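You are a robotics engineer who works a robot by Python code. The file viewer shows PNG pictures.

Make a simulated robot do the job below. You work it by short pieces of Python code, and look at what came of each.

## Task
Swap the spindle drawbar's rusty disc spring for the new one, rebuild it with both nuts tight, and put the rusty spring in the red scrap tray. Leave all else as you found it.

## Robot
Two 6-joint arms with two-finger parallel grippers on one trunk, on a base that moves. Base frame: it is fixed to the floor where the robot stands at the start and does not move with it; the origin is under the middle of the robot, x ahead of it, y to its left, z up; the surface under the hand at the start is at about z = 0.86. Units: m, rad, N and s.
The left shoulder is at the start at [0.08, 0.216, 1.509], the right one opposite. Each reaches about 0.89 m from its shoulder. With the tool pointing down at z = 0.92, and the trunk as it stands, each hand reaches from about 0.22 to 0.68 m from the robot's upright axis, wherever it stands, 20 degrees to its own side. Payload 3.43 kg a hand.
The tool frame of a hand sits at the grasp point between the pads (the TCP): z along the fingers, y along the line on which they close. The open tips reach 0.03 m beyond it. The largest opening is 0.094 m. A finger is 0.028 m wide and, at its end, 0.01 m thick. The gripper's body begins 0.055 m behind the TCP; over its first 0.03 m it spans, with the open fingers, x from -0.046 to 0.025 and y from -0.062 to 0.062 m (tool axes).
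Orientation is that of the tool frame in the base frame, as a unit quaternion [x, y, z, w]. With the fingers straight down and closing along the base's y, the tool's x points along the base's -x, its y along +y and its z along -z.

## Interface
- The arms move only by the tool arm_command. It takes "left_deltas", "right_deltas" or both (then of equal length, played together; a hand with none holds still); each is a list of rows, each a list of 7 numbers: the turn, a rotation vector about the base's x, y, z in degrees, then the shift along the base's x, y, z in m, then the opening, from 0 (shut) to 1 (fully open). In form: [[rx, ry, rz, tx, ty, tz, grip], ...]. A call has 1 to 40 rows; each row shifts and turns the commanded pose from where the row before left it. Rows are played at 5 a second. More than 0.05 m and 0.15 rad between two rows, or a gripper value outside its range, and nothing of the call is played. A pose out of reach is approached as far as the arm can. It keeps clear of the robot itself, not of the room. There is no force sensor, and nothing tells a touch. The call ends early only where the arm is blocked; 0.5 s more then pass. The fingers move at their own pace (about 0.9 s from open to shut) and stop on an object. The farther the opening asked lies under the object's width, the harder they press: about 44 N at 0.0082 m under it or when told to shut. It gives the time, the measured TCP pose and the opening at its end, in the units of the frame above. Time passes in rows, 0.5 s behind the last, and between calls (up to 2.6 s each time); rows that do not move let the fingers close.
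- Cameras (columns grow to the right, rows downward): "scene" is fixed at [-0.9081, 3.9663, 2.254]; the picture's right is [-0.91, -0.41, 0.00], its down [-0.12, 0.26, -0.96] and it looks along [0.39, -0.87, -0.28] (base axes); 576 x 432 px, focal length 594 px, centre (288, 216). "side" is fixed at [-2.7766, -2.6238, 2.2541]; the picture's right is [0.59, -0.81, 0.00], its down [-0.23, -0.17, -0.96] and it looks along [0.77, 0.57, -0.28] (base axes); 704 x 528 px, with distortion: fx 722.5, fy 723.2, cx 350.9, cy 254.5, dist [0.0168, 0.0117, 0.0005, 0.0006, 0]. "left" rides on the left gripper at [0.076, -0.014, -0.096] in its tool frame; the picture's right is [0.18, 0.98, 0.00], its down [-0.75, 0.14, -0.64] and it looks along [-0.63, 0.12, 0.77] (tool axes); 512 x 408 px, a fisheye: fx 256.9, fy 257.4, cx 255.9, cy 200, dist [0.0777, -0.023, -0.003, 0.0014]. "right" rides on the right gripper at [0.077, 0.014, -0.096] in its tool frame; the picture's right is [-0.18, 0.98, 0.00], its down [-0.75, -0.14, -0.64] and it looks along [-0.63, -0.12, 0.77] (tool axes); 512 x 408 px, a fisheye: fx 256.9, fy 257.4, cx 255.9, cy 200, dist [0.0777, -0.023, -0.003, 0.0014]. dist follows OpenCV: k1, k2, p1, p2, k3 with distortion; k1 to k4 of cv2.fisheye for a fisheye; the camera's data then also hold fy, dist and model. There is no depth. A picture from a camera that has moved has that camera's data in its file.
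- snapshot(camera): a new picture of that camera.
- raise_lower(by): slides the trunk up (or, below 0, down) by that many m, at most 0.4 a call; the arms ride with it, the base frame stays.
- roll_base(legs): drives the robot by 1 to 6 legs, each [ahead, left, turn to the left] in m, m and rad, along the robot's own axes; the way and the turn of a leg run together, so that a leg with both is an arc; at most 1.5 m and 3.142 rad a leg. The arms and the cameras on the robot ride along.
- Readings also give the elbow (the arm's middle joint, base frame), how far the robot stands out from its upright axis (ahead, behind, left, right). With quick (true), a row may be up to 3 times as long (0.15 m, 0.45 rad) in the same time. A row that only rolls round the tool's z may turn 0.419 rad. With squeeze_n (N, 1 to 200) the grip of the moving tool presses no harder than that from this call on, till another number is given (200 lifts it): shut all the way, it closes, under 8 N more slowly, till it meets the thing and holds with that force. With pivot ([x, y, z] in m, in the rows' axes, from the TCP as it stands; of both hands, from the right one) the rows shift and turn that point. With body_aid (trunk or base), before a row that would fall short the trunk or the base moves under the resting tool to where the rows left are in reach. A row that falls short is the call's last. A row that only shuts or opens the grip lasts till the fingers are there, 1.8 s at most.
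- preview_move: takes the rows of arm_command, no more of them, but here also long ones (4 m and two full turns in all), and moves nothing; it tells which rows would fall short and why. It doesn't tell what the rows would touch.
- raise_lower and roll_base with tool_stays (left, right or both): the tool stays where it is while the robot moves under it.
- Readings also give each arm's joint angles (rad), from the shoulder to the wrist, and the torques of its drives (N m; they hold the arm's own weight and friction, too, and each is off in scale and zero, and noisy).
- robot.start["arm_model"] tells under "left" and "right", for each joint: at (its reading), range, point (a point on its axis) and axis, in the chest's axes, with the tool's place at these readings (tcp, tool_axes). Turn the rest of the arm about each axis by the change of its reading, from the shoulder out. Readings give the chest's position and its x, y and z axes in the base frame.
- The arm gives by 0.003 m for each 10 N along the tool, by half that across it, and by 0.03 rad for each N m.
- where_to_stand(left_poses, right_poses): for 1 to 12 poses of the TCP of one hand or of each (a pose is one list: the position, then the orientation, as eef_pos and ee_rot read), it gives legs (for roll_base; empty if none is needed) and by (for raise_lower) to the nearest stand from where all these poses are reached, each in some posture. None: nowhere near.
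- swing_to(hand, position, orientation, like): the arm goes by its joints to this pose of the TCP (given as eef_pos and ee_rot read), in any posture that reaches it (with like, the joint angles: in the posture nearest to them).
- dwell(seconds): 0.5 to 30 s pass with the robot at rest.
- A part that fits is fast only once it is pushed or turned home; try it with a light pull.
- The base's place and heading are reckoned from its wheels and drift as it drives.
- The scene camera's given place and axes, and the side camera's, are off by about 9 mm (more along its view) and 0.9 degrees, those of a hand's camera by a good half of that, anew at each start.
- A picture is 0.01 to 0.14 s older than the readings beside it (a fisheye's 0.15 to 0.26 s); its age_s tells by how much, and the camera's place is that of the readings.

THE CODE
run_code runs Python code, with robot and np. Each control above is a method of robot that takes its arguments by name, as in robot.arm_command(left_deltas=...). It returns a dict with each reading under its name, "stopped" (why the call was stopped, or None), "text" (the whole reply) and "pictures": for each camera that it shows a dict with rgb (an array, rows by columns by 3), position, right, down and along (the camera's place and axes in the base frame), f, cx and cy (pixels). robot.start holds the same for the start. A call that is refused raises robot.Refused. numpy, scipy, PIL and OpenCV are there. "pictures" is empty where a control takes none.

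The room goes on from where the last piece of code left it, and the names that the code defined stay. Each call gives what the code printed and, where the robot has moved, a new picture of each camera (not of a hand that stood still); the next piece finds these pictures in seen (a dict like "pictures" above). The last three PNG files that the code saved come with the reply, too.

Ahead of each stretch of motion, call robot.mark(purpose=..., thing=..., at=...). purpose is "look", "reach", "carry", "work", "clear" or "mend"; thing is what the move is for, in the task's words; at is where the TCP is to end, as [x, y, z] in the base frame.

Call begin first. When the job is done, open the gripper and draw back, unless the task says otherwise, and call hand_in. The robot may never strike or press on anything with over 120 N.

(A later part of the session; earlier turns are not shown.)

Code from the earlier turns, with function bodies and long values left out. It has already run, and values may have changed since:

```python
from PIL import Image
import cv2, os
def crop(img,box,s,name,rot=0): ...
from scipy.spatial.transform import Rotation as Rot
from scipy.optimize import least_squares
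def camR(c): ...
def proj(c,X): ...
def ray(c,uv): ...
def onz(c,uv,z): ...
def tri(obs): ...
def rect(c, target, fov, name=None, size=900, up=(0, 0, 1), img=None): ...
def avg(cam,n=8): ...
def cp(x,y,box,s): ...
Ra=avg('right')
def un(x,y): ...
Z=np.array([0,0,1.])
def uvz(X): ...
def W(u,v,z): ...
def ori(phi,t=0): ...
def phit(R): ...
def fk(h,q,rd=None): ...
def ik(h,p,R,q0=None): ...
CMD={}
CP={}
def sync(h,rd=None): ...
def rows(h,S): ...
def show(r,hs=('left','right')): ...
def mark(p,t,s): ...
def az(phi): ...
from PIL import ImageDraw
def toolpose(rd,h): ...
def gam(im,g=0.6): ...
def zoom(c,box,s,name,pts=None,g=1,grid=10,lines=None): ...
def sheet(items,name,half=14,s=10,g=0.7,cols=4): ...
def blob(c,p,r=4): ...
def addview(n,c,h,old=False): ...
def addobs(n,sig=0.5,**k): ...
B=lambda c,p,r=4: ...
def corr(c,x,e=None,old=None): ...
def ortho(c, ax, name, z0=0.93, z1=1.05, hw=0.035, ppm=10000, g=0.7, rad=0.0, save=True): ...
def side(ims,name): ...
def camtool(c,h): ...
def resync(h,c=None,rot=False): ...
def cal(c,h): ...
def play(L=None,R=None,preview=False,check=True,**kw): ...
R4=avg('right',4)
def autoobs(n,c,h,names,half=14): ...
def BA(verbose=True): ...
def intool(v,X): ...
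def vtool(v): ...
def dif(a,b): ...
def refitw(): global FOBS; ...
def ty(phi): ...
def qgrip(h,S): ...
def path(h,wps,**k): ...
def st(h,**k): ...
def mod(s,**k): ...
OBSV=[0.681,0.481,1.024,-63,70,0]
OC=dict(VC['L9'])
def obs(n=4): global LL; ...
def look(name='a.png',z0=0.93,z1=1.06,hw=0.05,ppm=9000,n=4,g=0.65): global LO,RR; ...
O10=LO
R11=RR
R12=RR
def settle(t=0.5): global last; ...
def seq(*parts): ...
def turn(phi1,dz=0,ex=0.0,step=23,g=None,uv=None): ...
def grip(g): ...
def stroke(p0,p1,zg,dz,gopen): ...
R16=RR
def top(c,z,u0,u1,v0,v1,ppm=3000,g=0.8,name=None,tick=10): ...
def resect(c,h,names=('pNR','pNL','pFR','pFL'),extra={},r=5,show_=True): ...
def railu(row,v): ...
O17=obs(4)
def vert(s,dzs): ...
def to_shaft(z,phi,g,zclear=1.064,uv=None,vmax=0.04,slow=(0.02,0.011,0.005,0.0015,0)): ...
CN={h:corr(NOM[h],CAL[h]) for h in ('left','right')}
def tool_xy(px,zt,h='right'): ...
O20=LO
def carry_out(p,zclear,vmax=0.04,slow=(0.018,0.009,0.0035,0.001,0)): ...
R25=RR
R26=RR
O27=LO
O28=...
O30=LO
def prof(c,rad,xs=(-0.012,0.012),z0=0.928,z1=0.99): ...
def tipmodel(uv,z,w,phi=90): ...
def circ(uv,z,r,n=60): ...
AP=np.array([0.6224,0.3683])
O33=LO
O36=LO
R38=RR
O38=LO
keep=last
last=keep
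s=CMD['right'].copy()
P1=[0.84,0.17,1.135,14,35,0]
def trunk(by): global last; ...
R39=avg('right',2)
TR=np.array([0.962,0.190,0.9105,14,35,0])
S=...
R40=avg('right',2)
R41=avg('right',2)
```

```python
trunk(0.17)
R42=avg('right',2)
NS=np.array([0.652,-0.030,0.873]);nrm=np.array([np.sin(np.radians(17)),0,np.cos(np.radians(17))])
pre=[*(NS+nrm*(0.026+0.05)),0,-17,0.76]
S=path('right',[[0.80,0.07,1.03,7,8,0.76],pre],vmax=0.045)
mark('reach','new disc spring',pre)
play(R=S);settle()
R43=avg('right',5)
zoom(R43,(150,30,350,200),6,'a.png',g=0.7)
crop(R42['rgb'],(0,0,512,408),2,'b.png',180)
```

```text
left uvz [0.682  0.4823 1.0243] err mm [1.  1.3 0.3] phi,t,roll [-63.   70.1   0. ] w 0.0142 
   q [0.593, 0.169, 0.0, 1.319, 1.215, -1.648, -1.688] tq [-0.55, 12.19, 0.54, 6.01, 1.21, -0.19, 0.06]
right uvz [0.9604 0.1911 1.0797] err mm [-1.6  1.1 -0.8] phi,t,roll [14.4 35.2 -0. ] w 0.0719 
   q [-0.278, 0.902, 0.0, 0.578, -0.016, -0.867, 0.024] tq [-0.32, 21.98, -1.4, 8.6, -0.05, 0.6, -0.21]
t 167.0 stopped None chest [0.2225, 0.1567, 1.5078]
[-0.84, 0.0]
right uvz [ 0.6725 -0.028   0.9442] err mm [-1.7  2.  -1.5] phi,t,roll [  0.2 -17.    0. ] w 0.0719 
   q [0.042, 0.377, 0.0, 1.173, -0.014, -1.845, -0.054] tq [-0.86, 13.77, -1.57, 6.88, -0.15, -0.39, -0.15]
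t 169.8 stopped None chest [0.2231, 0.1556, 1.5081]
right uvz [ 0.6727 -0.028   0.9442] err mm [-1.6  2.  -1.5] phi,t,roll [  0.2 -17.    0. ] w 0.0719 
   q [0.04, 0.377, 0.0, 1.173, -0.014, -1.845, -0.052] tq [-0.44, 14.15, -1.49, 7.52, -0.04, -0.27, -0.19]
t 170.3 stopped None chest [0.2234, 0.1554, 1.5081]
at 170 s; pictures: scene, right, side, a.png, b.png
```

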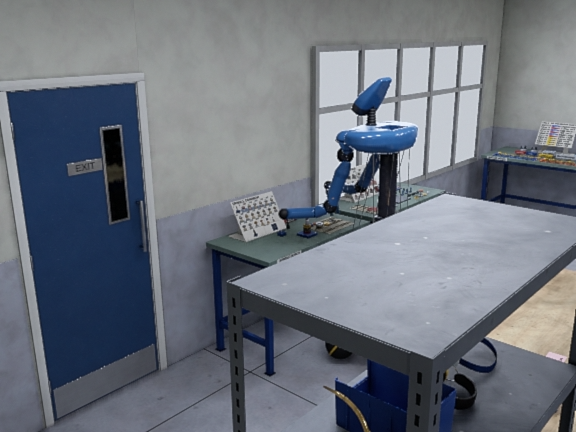

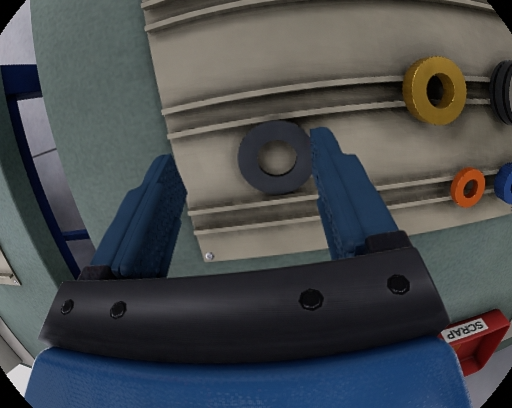

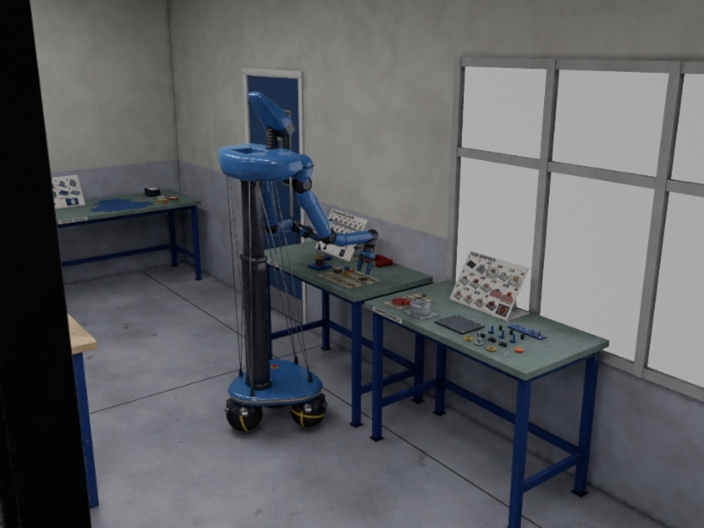

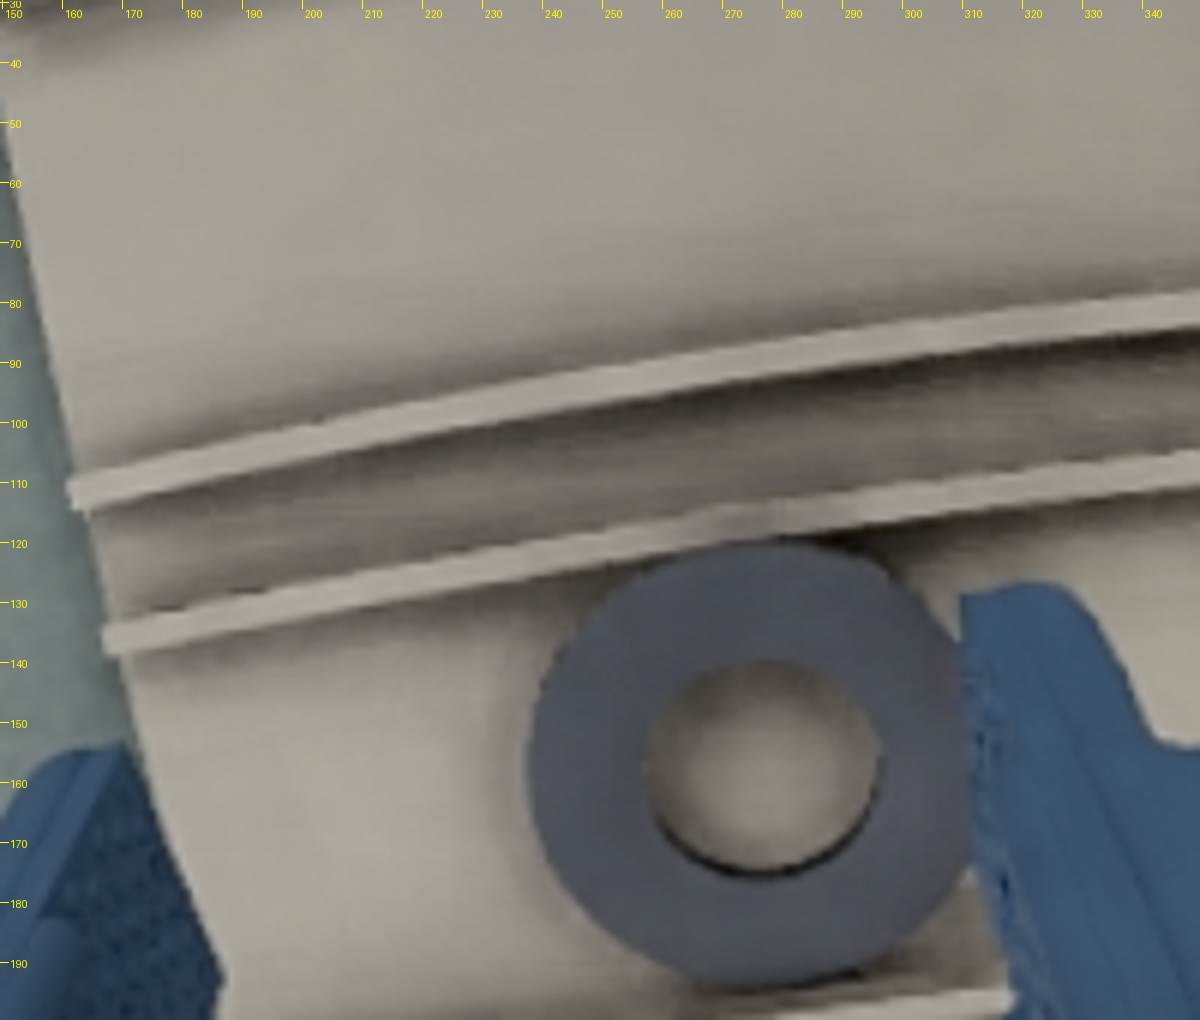

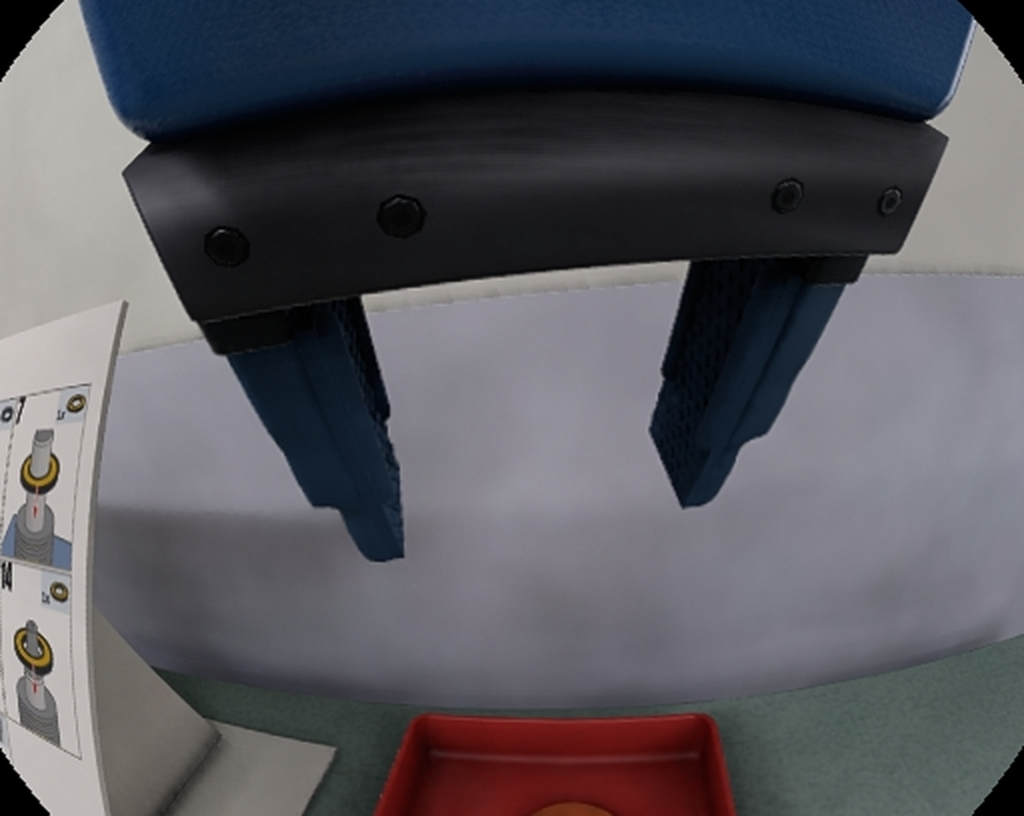

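```python
ims=[]
for n,c in (('R0',Ra),('R4',R4),('R11',R11),('R12',R12),('R16',R16),('R25',R25),('R26',R26),('R43',R43)):
    im=top(cal(c,'right'),0.869,0.60,0.74,-0.09,0.05,2400,tick=20);ImageDraw.Draw(im).text((150,320),n,fill='red');ims.append(im)
def grid_(ims,cols,name):
    w,h=ims[0].size;S=Image.new('RGB',(cols*w,-(-len(ims)//cols)*h))
    for i,im in enumerate(ims): S.paste(im,((i%cols)*w,(i//cols)*h))
    S.save(name)
grid_(ims,4,'a.png')
O43=obs(4)
ims=[]
for n,c in (('O10',O10),('O17',O17),('O20',O20),('O27',O27),('O28',O28),('O30',O30),('O33',O33),('O36',O36),('O38',O38),('O43',O43)):
    im=zoom(c,(110,20,200,60),7,None,g=0.8);ImageDraw.Draw(im).text((300,260),n,fill='red');ims.append(im)
grid_(ims,2,'b.png')
print(proj(OC,W(*NS)),sorted(os.listdir('pics'))[-12:],len(os.listdir('pics')))
```

```text
[[132.8767  44.7274]] ['474_scene.json', '474_scene.png', '474_side.json', '474_side.png', '475_left.json', '475_left.png', '476_left.json', '476_left.png', '477_left.json', '477_left.png', '478_left.json', '478_left.png'] 932
at 170 s; pictures: a.png, b.png
```

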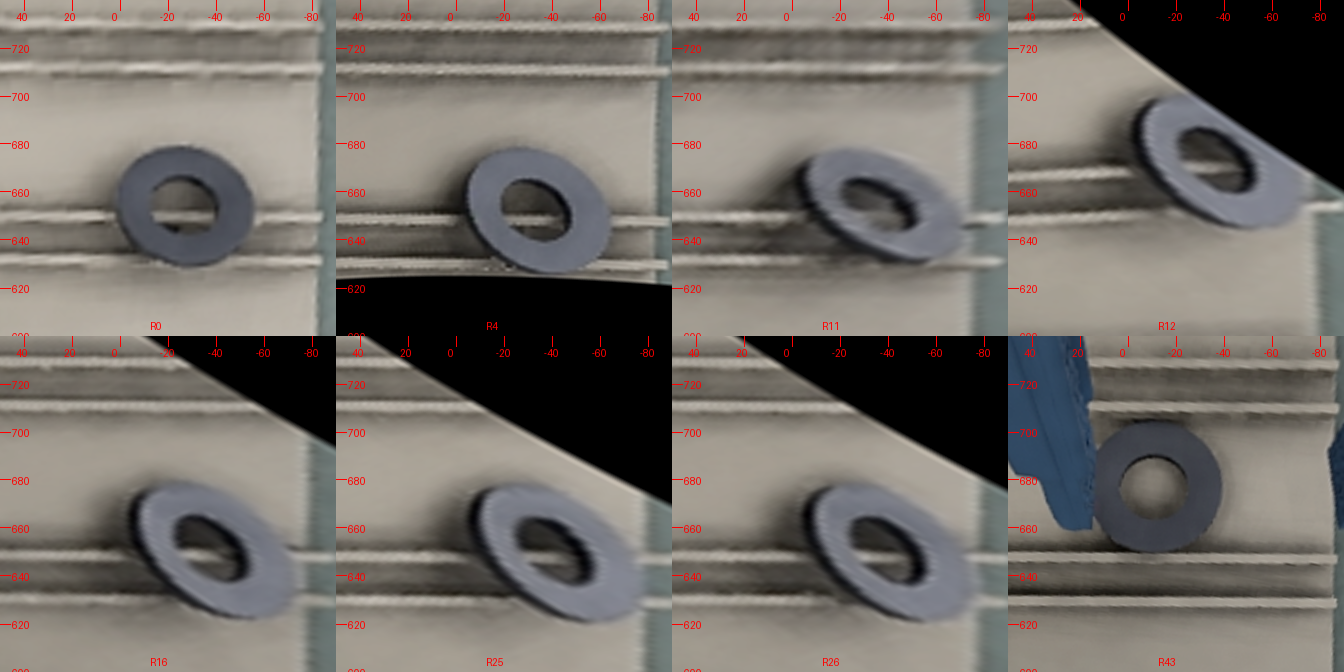

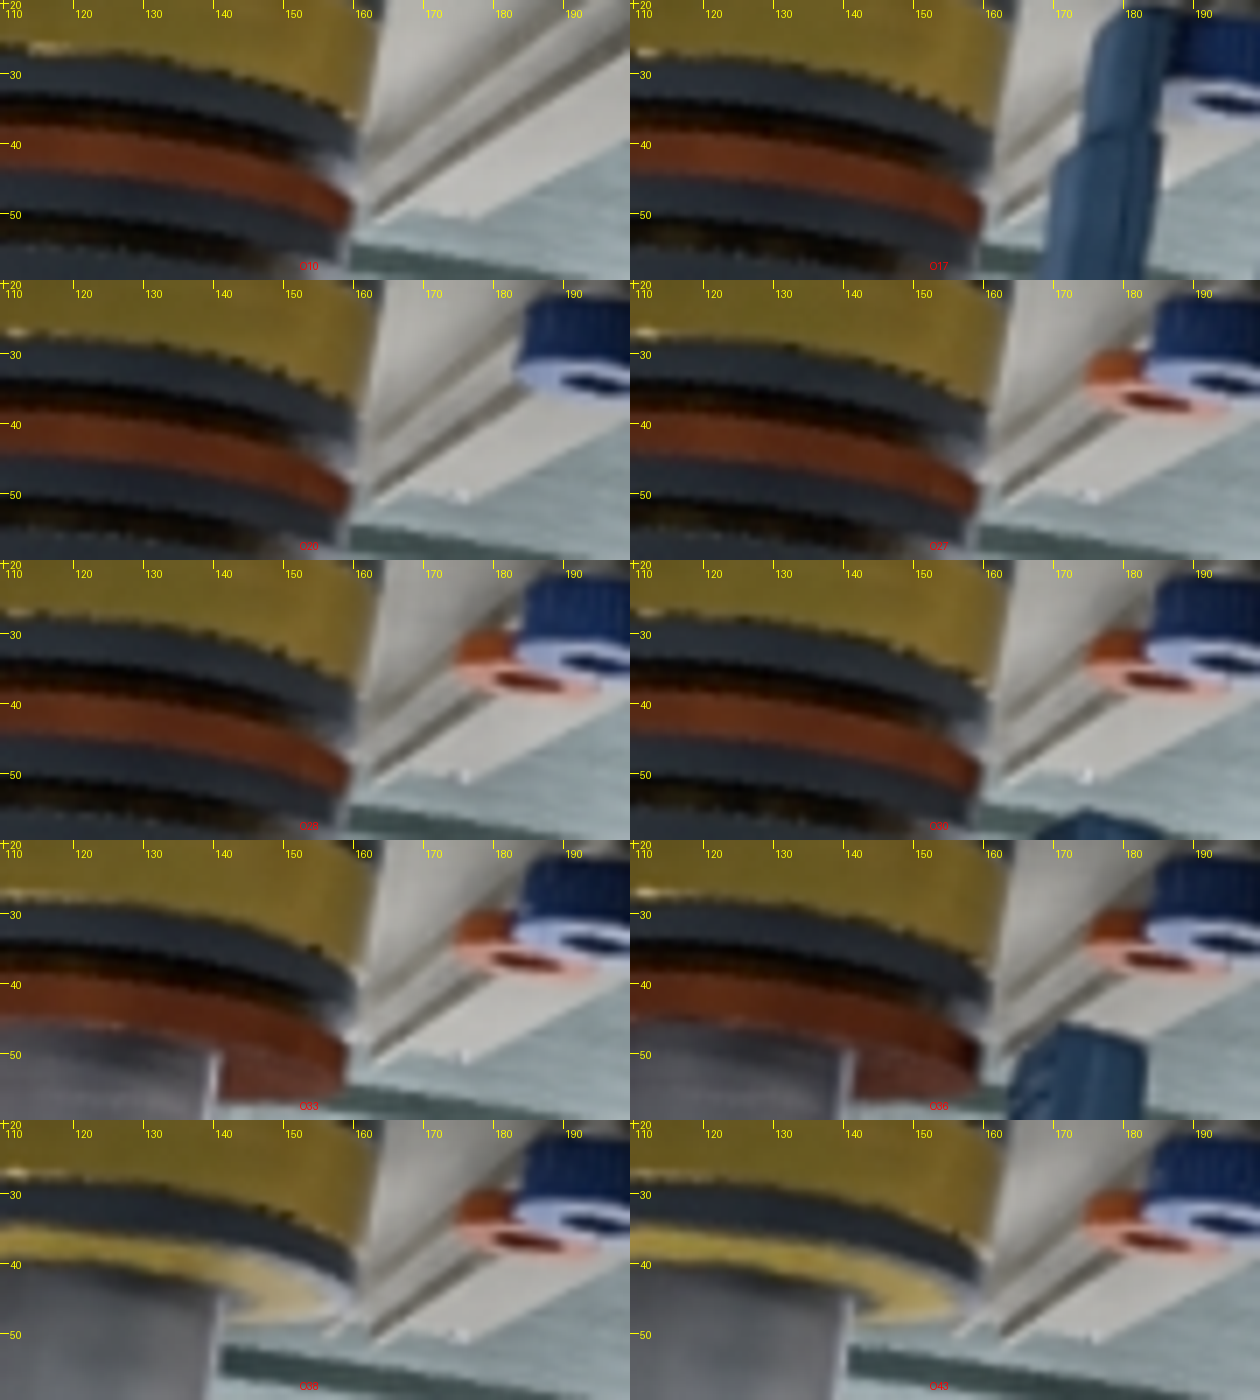

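```python
fs=sorted([f for f in os.listdir('pics') if f.endswith('_side.png')])[-16:]
ims=[]
for f in fs:
    a=np.array(Image.open('pics/'+f).convert('RGB'));im=zoom({'rgb':a},(330,245,385,295),6,None,g=0.7,grid=0);ImageDraw.Draw(im).text((10,280),f,fill='red');ims.append(im)
grid_(ims,4,'a.png')
def edgefit(c,x0,rings,fixed_r=True,span=3.0,dark=True,excl=None,it=3):
    # x0: centre xyz + two tilts (rad about world x,y); rings: (radius, offset along normal, sign, angle mask)
    g=cv2.GaussianBlur(c['rgb'].astype(np.float32).mean(2),(0,0),0.5);x=np.array(x0,float)
    def pts(x,r,o,a):
        Rm=Rot.from_rotvec([x[3],x[4],0]).as_matrix();return x[:3]+(np.c_[r*np.cos(a),r*np.sin(a),np.full(len(a),o)])@Rm.T
    for _ in range(it):
        E=[]
        for r,o,sg,a in rings:
            p=proj(c,pts(x,r,o,a));n=proj(c,pts(x,r*1.02,o,a))-p;n/=np.linalg.norm(n,axis=1)[:,None]
            ts=np.arange(-span,span+.01,0.1);q_=(p[:,None]+ts[None,:,None]*n[:,None]).astype(np.float32)
            v=cv2.remap(g,q_[...,0],q_[...,1],cv2.INTER_CUBIC);d=sg*(v[:,6:]-v[:,:-6]);k=d.argmax(1)
            e=p+ts[3:-3][k][:,None]*n;ok=d.max(1)>5
            if excl: ok&=~excl(e)
            E.append((r,o,a[ok],e[ok],n[ok]))
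        f=lambda x:np.concatenate([((proj(c,pts(x,r,o,a))-e)*n).sum(1) for r,o,a,e,n in E])
        s=least_squares(f,x,x_scale=[.001]*3+[.02]*2,loss='soft_l1',f_scale=.3);x=s.x
    sd=np.sqrt(np.diag(np.linalg.inv(s.jac.T@s.jac)))*.3
    return x,sd,np.sqrt((s.fun**2).mean()),np.vstack([e[3] for e in E]),[proj(c,pts(x,r,o,np.linspace(0,6.283,80))) for r,o,_,_ in rings]
C43=resect(R43,'right',(),dict(mFR=(209.3,256.3)))
print(uvz(onz(C43,(276.5,157),0.866)),uvz(onz(cal(R43,'right'),(276.5,157),0.866)))
A=np.linspace(0,2*np.pi,120,endpoint=False)
for nm,c in (('C43',C43),):
    x,sd,rms,ep,ls=edgefit(c,[*onz(c,(276.5,157),0.866),0,0],[(0.0278,0,1,A),(0.0140,-0.0015,-1,A)],excl=lambda e:e[:,0]>307)
    n=Rot.from_rotvec([x[3],x[4],0]).apply(Z);print(uvz(x[:3]),'normal',uvz(n),sd,rms)
zoom(R43,(225,105,325,205),10,'b.png',ep,g=0.6,lines=ls)
```

```text
resect ['mFR'] [-0.4 -0.2 -0.1 -0.2  0.9 -0.6] [-0.1 -0.1]
[ 0.6765 -0.011   0.866 ] [ 0.6771 -0.0106  0.866 ]
[ 0.6733 -0.0111  0.8717] normal [-0.4939  0.0099  0.8694] [0.0001 0.0001 0.0004 0.0136 0.0152] 0.9182403262763834
at 170 s; pictures: a.png, b.png
```

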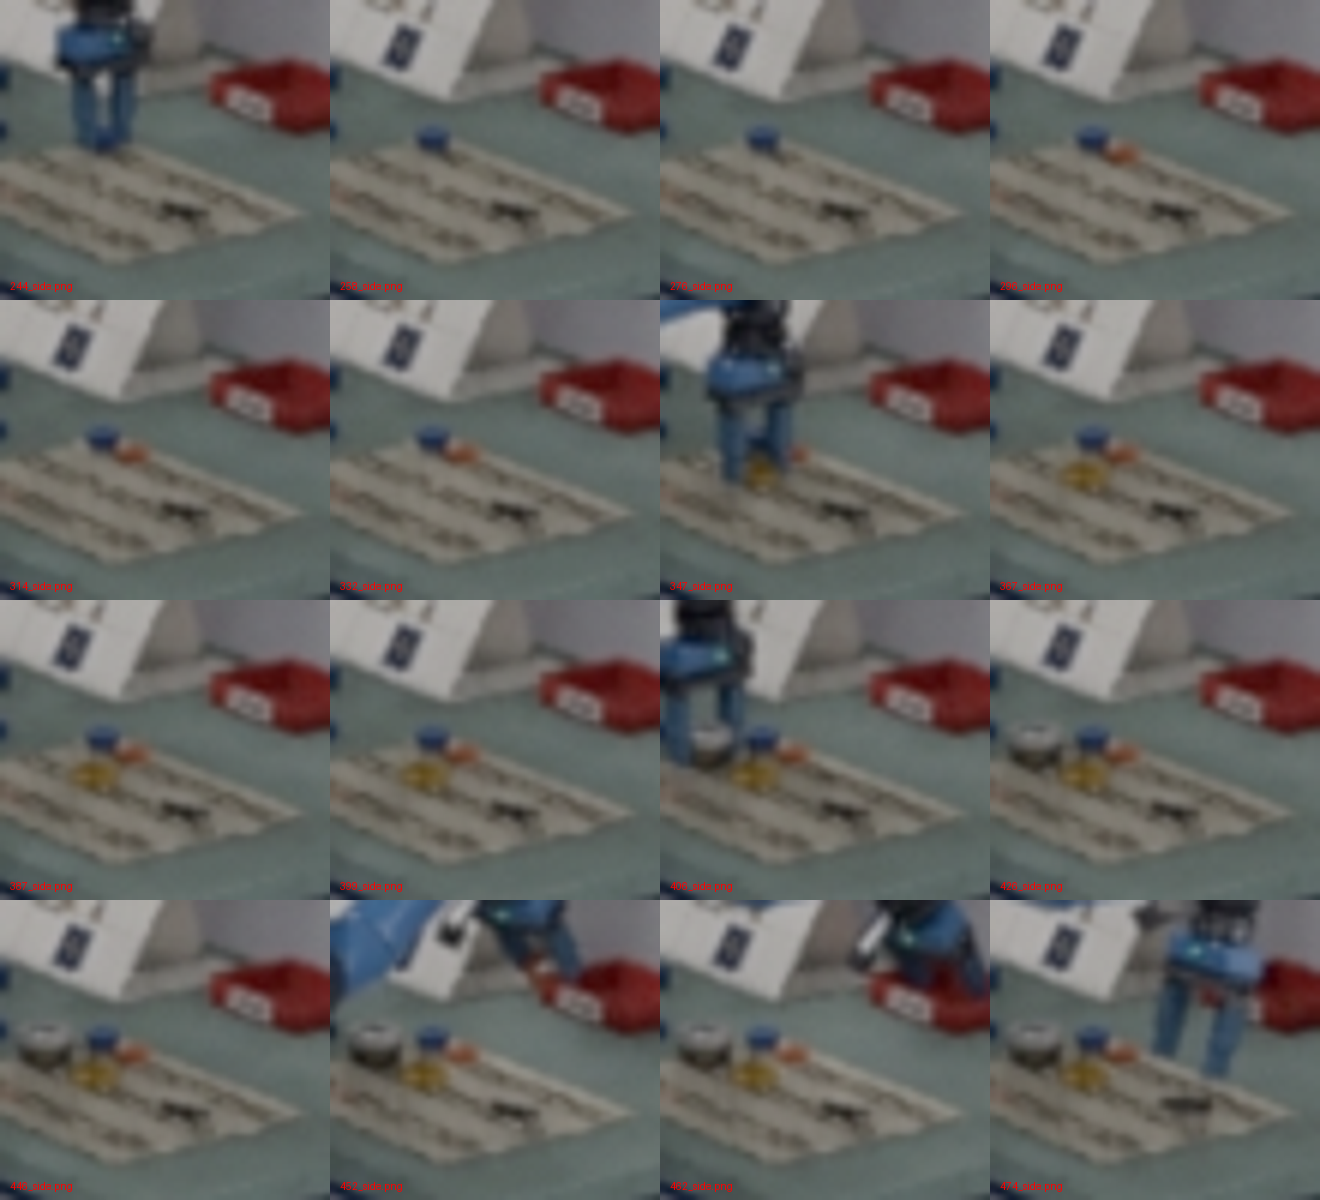

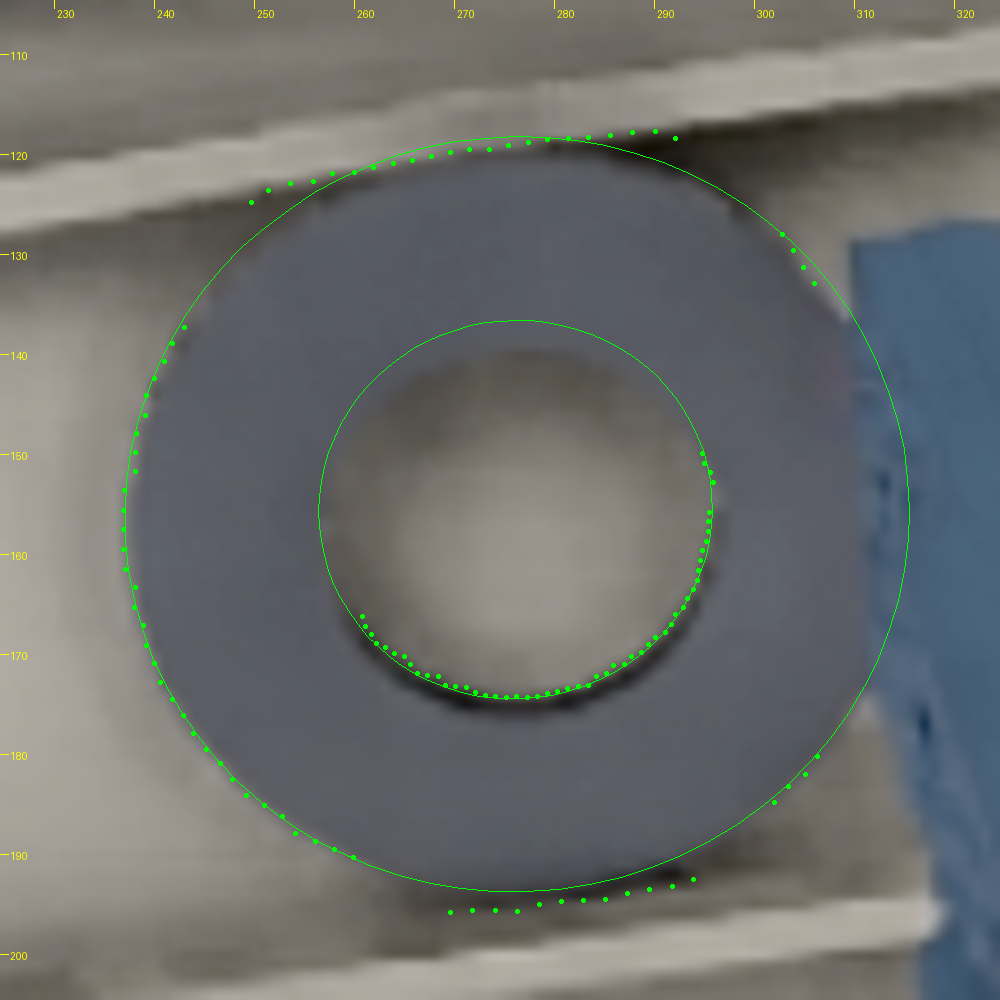

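```python
def chroma(c,k=4):
    a=c['rgb'].astype(np.float32);m=np.clip(128+k*100*(a[...,0]-a[...,2])/(a.sum(2)/3+25),0,255);return dict(c,rgb=np.dstack([m]*3))
R43=avg('right',10);C43=dict(C43,rgb=R43['rgb'])
Cc=chroma(C43)
zoom(dict(rgb=Cc['rgb'].astype(np.uint8)),(225,105,325,205),7,'c.png')
xc=onz(C43,(276.5,157),0.867)
def ringlines(c,x):
    Rm=Rot.from_rotvec([x[3],x[4],0]).as_matrix();a=np.linspace(0,6.283,80)
    return [proj(c,x[:3]+np.c_[r*np.cos(a),r*np.sin(a),np.full(80,o)]@Rm.T) for r,o in ((0.0278,0),(0.0139,-0.0015),(0.0139,-0.0056))]
x,sd,rms,ep,ls=edgefit(Cc,[*xc,0,0],[(0.0278,0,1,A),(0.0139,-0.0015,-1,A)],excl=lambda e:(e[:,0]>307)|((e[:,1]>162)&(e[:,1]<180)&(abs(e[:,0]-277)<23)))
n=Rot.from_rotvec([x[3],x[4],0]).apply(Z);print(uvz(x[:3]),'normal',uvz(n),sd,rms)
zoom(R43,(225,105,325,205),10,'b.png',ep,g=0.6,lines=ringlines(C43,x))
zoom(R43,(225,105,325,205),10,'a.png',g=0.5,lines=ringlines(C43,np.r_[onz(C43,(276.3,157.3),0.8675),0,0]))
print(uvz(C43['position']))
```

```text
[ 0.6766 -0.0111  0.8716] normal [ 0.0896 -0.0347  0.9954] [0.0001 0.0001 0.0004 0.0107 0.0091] 0.45171944159870925
[ 0.6319 -0.0106  1.0495]
at 170 s; pictures: c.png, b.png, a.png
```

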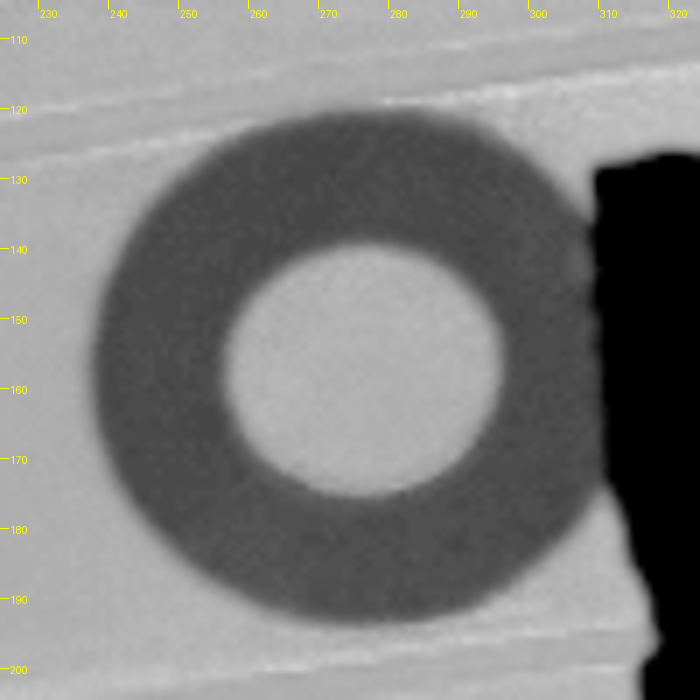

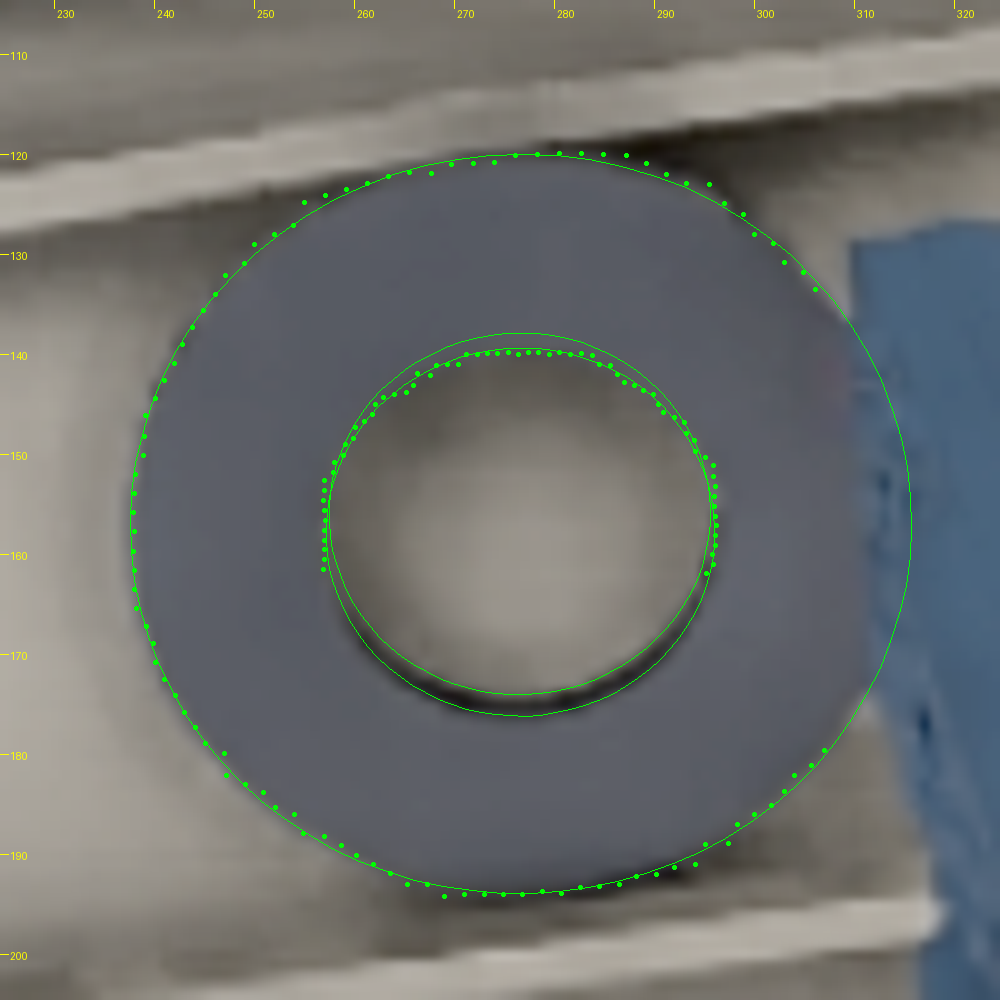

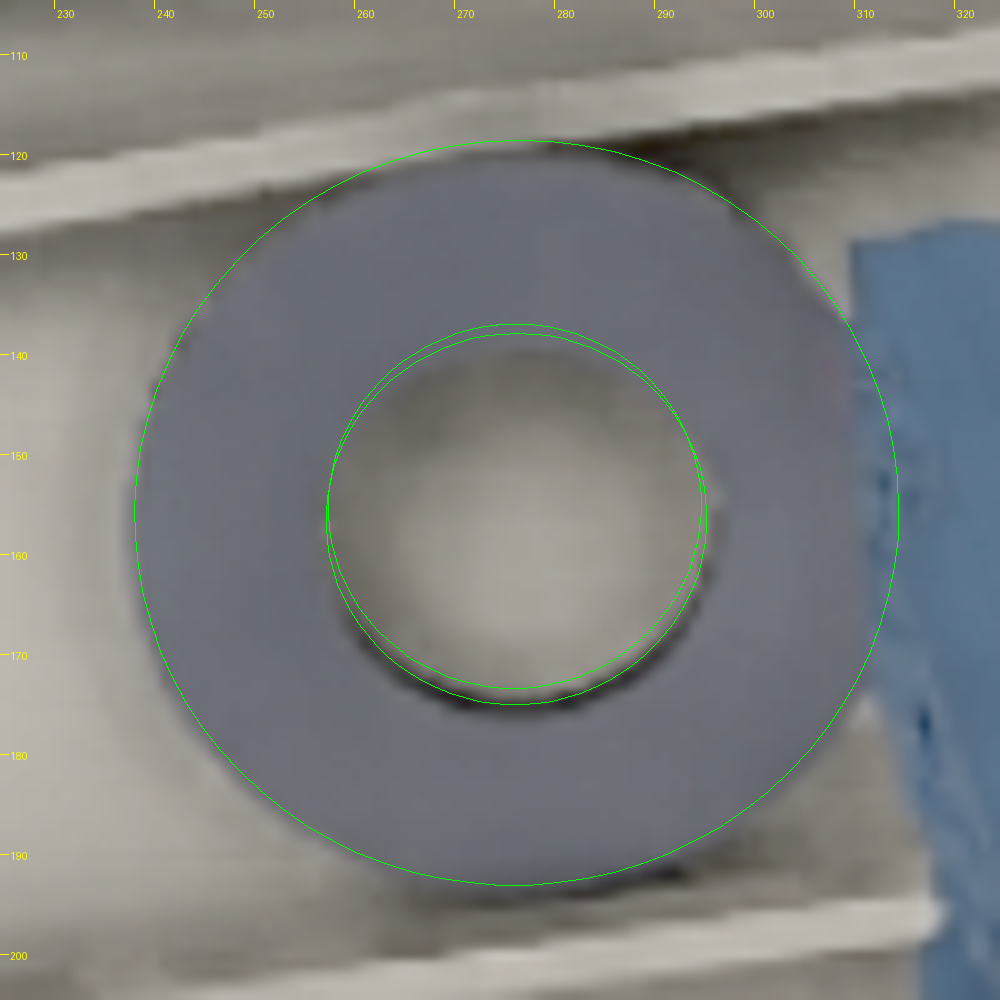

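```python
settle(1.0);R44=avg('right',8)
print('change',np.abs(R44['rgb'][110:200,230:305].astype(int)-R43['rgb'][110:200,230:305]).mean())
def toolcam(c):
    # camera in a frame with z up out of the fingers: (x,y,z)=(-tx,ty,-tz)
    F=np.diag([-1.,1,-1]);n=CN['right'];return dict(n,rgb=c['rgb'],position=F@n['position'],right=F@n['right'],down=F@n['down'],along=F@n['along'])
def redch(c):
    a=c['rgb'].astype(np.float32);m=np.clip(200-120*(a[...,0]-1.3*a[...,1])/(a.sum(2)/3+15),0,255);return dict(c,rgb=np.dstack([m]*3))
T38=toolcam(R38)
xr,sd,rms,ep,ls=edgefit(redch(T38),[0,0,-0.025,0,0],[(0.0278,0,1,A),(0.0139,-0.0015,-1,A)],excl=lambda e:(e[:,1]<140)|(abs(e[:,0]-242)>49)|((e[:,1]>165)&(abs(e[:,0]-242)<30)&(e[:,1]<190))|((e[:,1]>190)&(abs(e[:,0]-242)<16)))
print('rusty in hand',xr,sd,rms)
ia=zoom(R38,(180,100,305,215),6,None,ep,g=0.6,lines=ringlines(T38,xr))
T44=toolcam(R44)
xn,sd,rms,ep,ls=edgefit(chroma(T44),[*onz(T44,(276.5,157),-0.07),0,-0.2],[(0.0278,0,1,A),(0.0139,-0.0015,-1,A)],span=4,it=5,excl=lambda e:(e[:,0]>307)|((e[:,1]>162)&(e[:,1]<180)&(abs(e[:,0]-277)<23)))
print('new in tool',xn,sd,rms)
ib=zoom(R44,(215,100,340,215),6,None,ep,g=0.6,lines=ringlines(T44,xn));side([ia,ib],'a.png')
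F=np.diag([-1.,1,-1]);Mc=CP['right'][1].as_matrix()@F
print('in command frame',uvz(CP['right'][0]+Mc@xn[:3]),uvz(Mc@Rot.from_rotvec([xn[3],xn[4],0]).apply(Z)))
```

```text
right uvz [ 0.6727 -0.0278  0.9442] err mm [-1.5  2.2 -1.5] phi,t,roll [  0.2 -17.    0. ] w 0.0719 
   q [0.04, 0.377, 0.0, 1.173, -0.014, -1.845, -0.052] tq [-0.36, 14.42, -1.46, 7.31, -0.03, -0.28, -0.19]
t 171.3 stopped None chest [0.2236, 0.1557, 1.5081]
change 2.2408395061728394
rusty in hand [-0.001   0.0003 -0.0234  0.0144  0.0595] [0.0002 0.0001 0.0003 0.0056 0.0065] 0.6266613142224776
new in tool [ 0.0244  0.0183 -0.0688  0.0391 -0.1979] [0.0002 0.     0.0004 0.0102 0.0089] 0.4388416723959511
in command frame [ 0.6774 -0.0117  0.8728] [ 0.0985 -0.0388  0.9944]
at 171 s; pictures: scene, side, a.png
```

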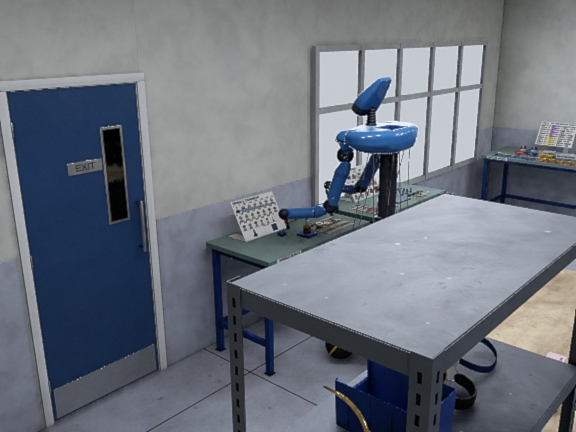

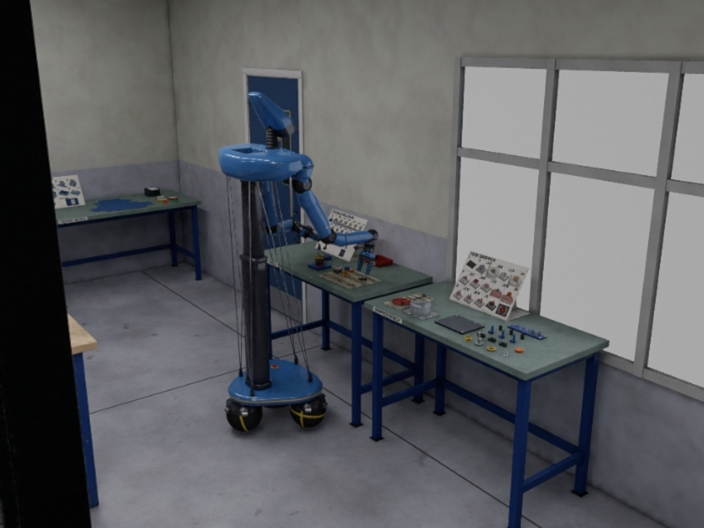

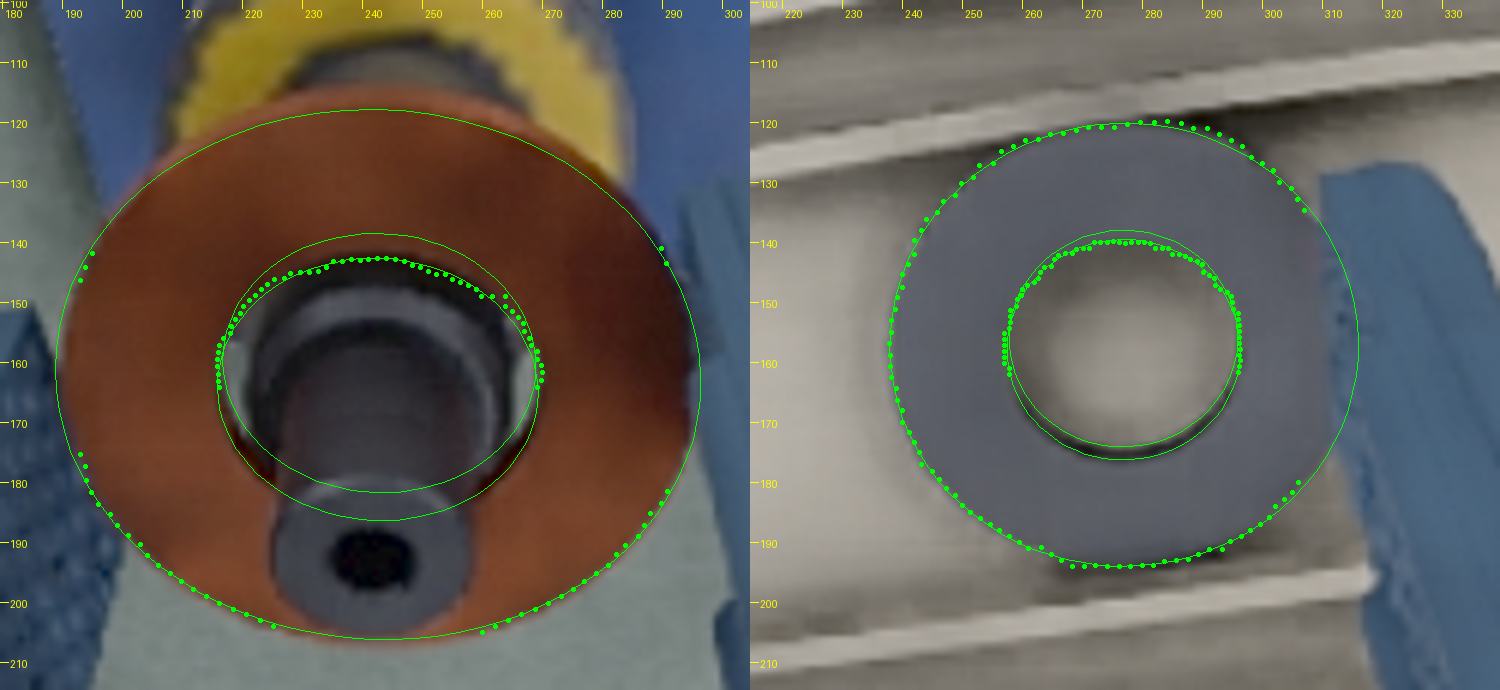

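```python
nrm=np.array([np.sin(np.radians(6)),0,np.cos(np.radians(6))])
GN=np.array([*(np.array([0.6776,-0.0117,0.8712])+0.0253*nrm),0,-6,0.76])
p3=GN.copy();p3[:3]+=0.003*nrm;p15=GN.copy();p15[:3]+=0.016*nrm;p7=GN.copy();p7[:3]+=0.007*nrm
S=np.vstack([path('right',[p15],vmax=0.015),p7,p3])
mark('reach','new disc spring',GN)
play(R=S);settle();R45=avg('right',8)
T45=toolcam(R45)
xn,sd,rms,ep,ls=edgefit(chroma(T45),[0,0,-0.028,0,0],[(0.0278,0,1,A),(0.0139,-0.0015,-1,A)],span=4,it=6,excl=lambda e:((e[:,1]>162)&(e[:,1]<190)&(abs(e[:,0]-242)<32))|((e[:,1]<135)&(abs(e[:,0]-242)<50)))
print('new in tool',xn,sd,rms)
side([zoom(R38,(170,100,315,215),5,None,g=0.6),zoom(R45,(170,100,315,215),5,None,ep,g=0.6,lines=ringlines(T45,xn))],'a.png')
zoom(R45,(150,90,335,230),7,'b.png',g=0.6)
```

```text
right uvz [ 0.679  -0.0097  0.8994] err mm [-1.5  2.   0.1] phi,t,roll [ 0.1 -5.9 -0. ] w 0.0719 
   q [0.005, 0.29, 0.0, 1.182, 0.0, -1.574, -0.016] tq [0.21, 12.62, -1.57, 7.33, -0.02, -0.01, -0.25]
t 172.5 stopped None chest [0.2228, 0.1551, 1.5089]
right uvz [ 0.679  -0.0098  0.8989] err mm [-1.5  1.9 -0.4] phi,t,roll [ 0.1 -5.9 -0. ] w 0.0719 
   q [0.005, 0.291, 0.0, 1.18, 0.0, -1.573, -0.016] tq [-0.35, 13.52, -1.57, 7.22, -0.04, -0.12, -0.21]
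t 173.0 stopped None chest [0.2225, 0.1552, 1.5089]
new in tool [-0.0002  0.0011 -0.0261  0.0041  0.0311] [0.0001 0.     0.0002 0.0059 0.0044] 0.5577479454917534
at 173 s; pictures: scene, right, side, a.png, b.png
```

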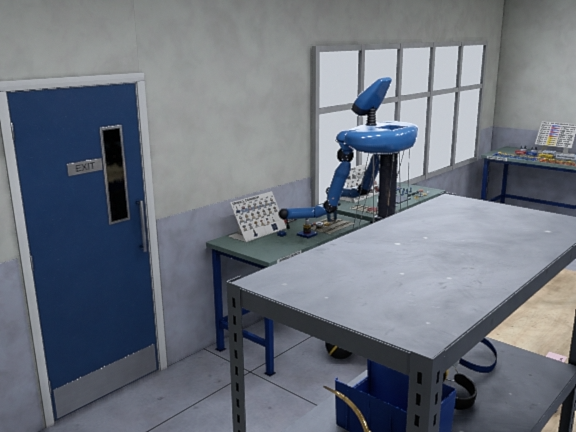

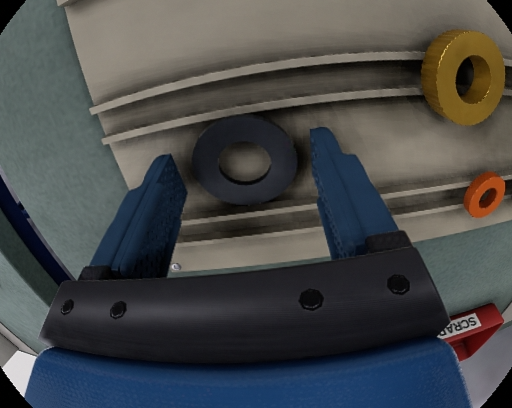

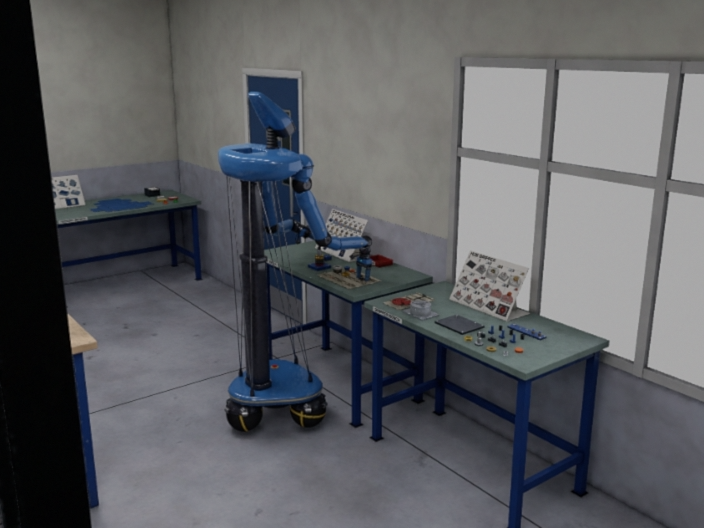

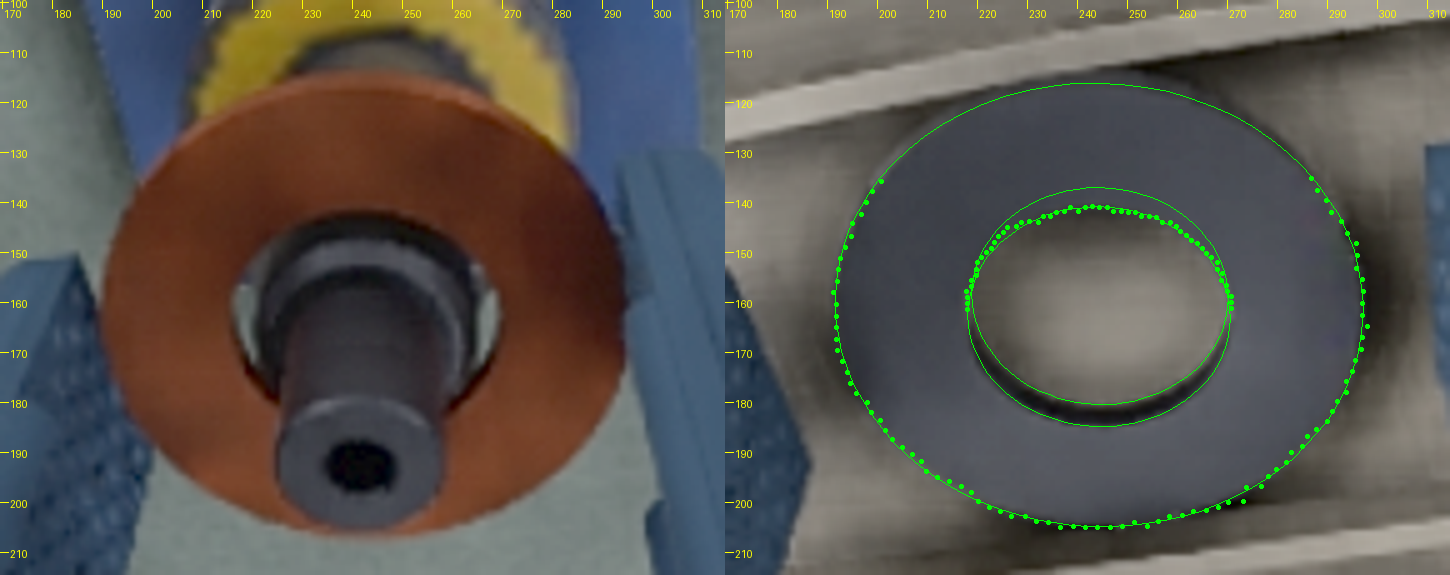

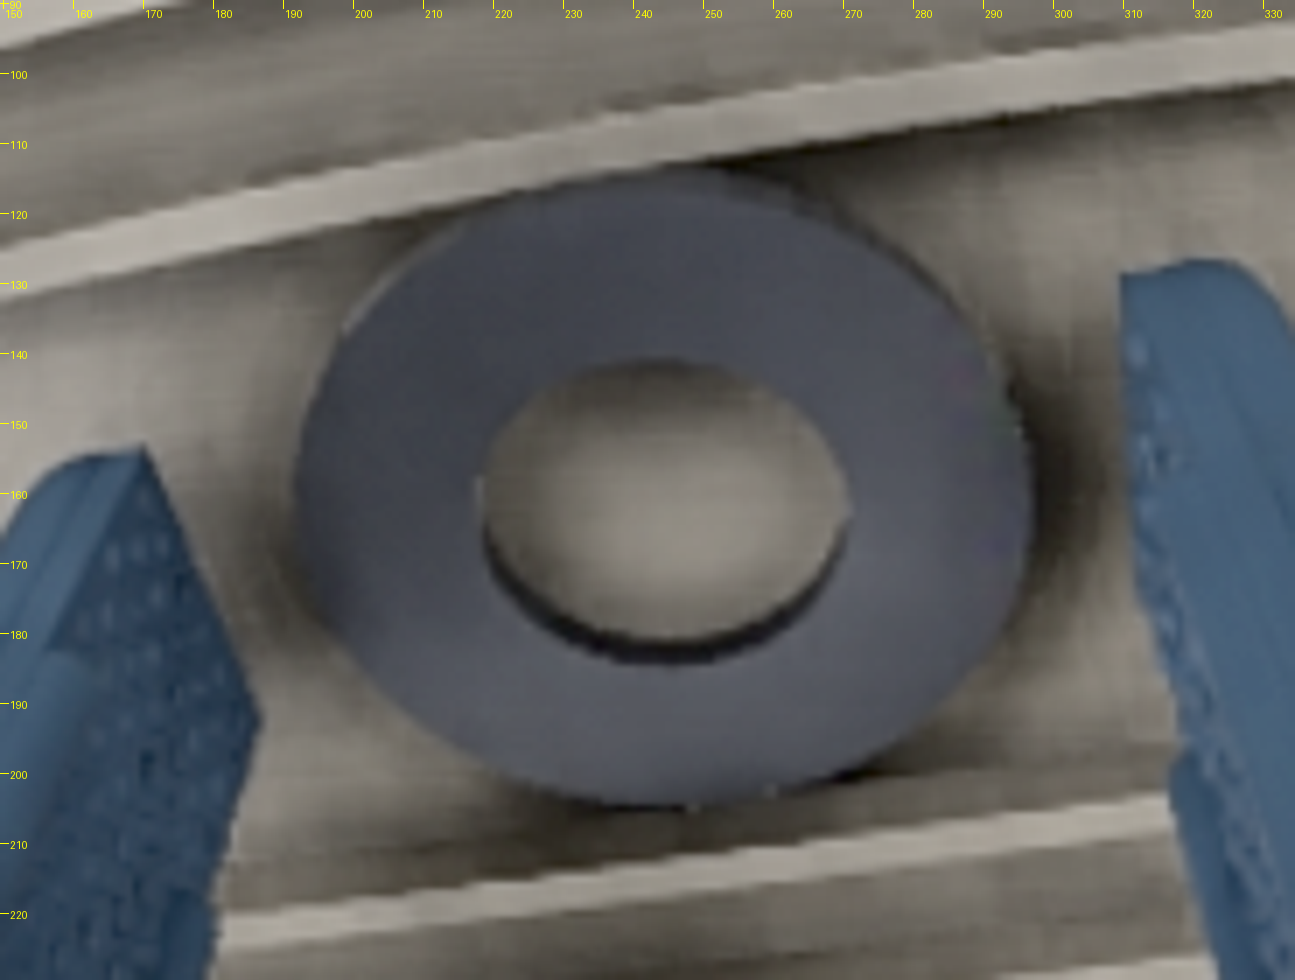

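```python
s1=st('right',duv=np.array([0.0007,0.0009]),dz=-0.0019,t=-7);s2=mod(s1,g=0)
mark('reach','new disc spring',s1)
play(R=[s1,s2]);R46=avg('right',4)
mark('carry','new disc spring',[*AP,0.975])
S=seq(lambda:vert(s2,(0.003,0.01)),lambda:path('right',[mod(s2,dz=0.035,t=-4,dphi=4)],vmax=0.02))
play(R=S);R47=avg('right',4)
side([zoom(c,(170,100,315,215),5,None,g=0.6) for c in (R46,R47)],'a.png')
```

```text
right uvz [ 0.6795 -0.0095  0.8971] err mm [-1.8  1.3 -0.3] phi,t,roll [ 0.1 -6.6 -0. ] w 0.0548 
   q [0.003, 0.302, 0.0, 1.155, 0.0, -1.574, -0.014] tq [-0.44, 12.95, -1.52, 7.18, 0.01, 0.03, -0.2]
t 174.4 stopped None chest [0.2224, 0.1553, 1.5089]
right uvz [ 0.6776 -0.0116  0.9326] err mm [-3.7 -0.8  0.2] phi,t,roll [ 3.9 -3.7  0.2] w 0.0548 
   q [0.005, 0.248, 0.0, 1.347, -0.003, -1.658, -0.082] tq [-0.18, 12.93, -1.42, 7.7, -0.12, -0.17, -0.2]
t 175.7 stopped None chest [0.2226, 0.1562, 1.5079]
at 176 s; pictures: scene, right, side, a.png
```

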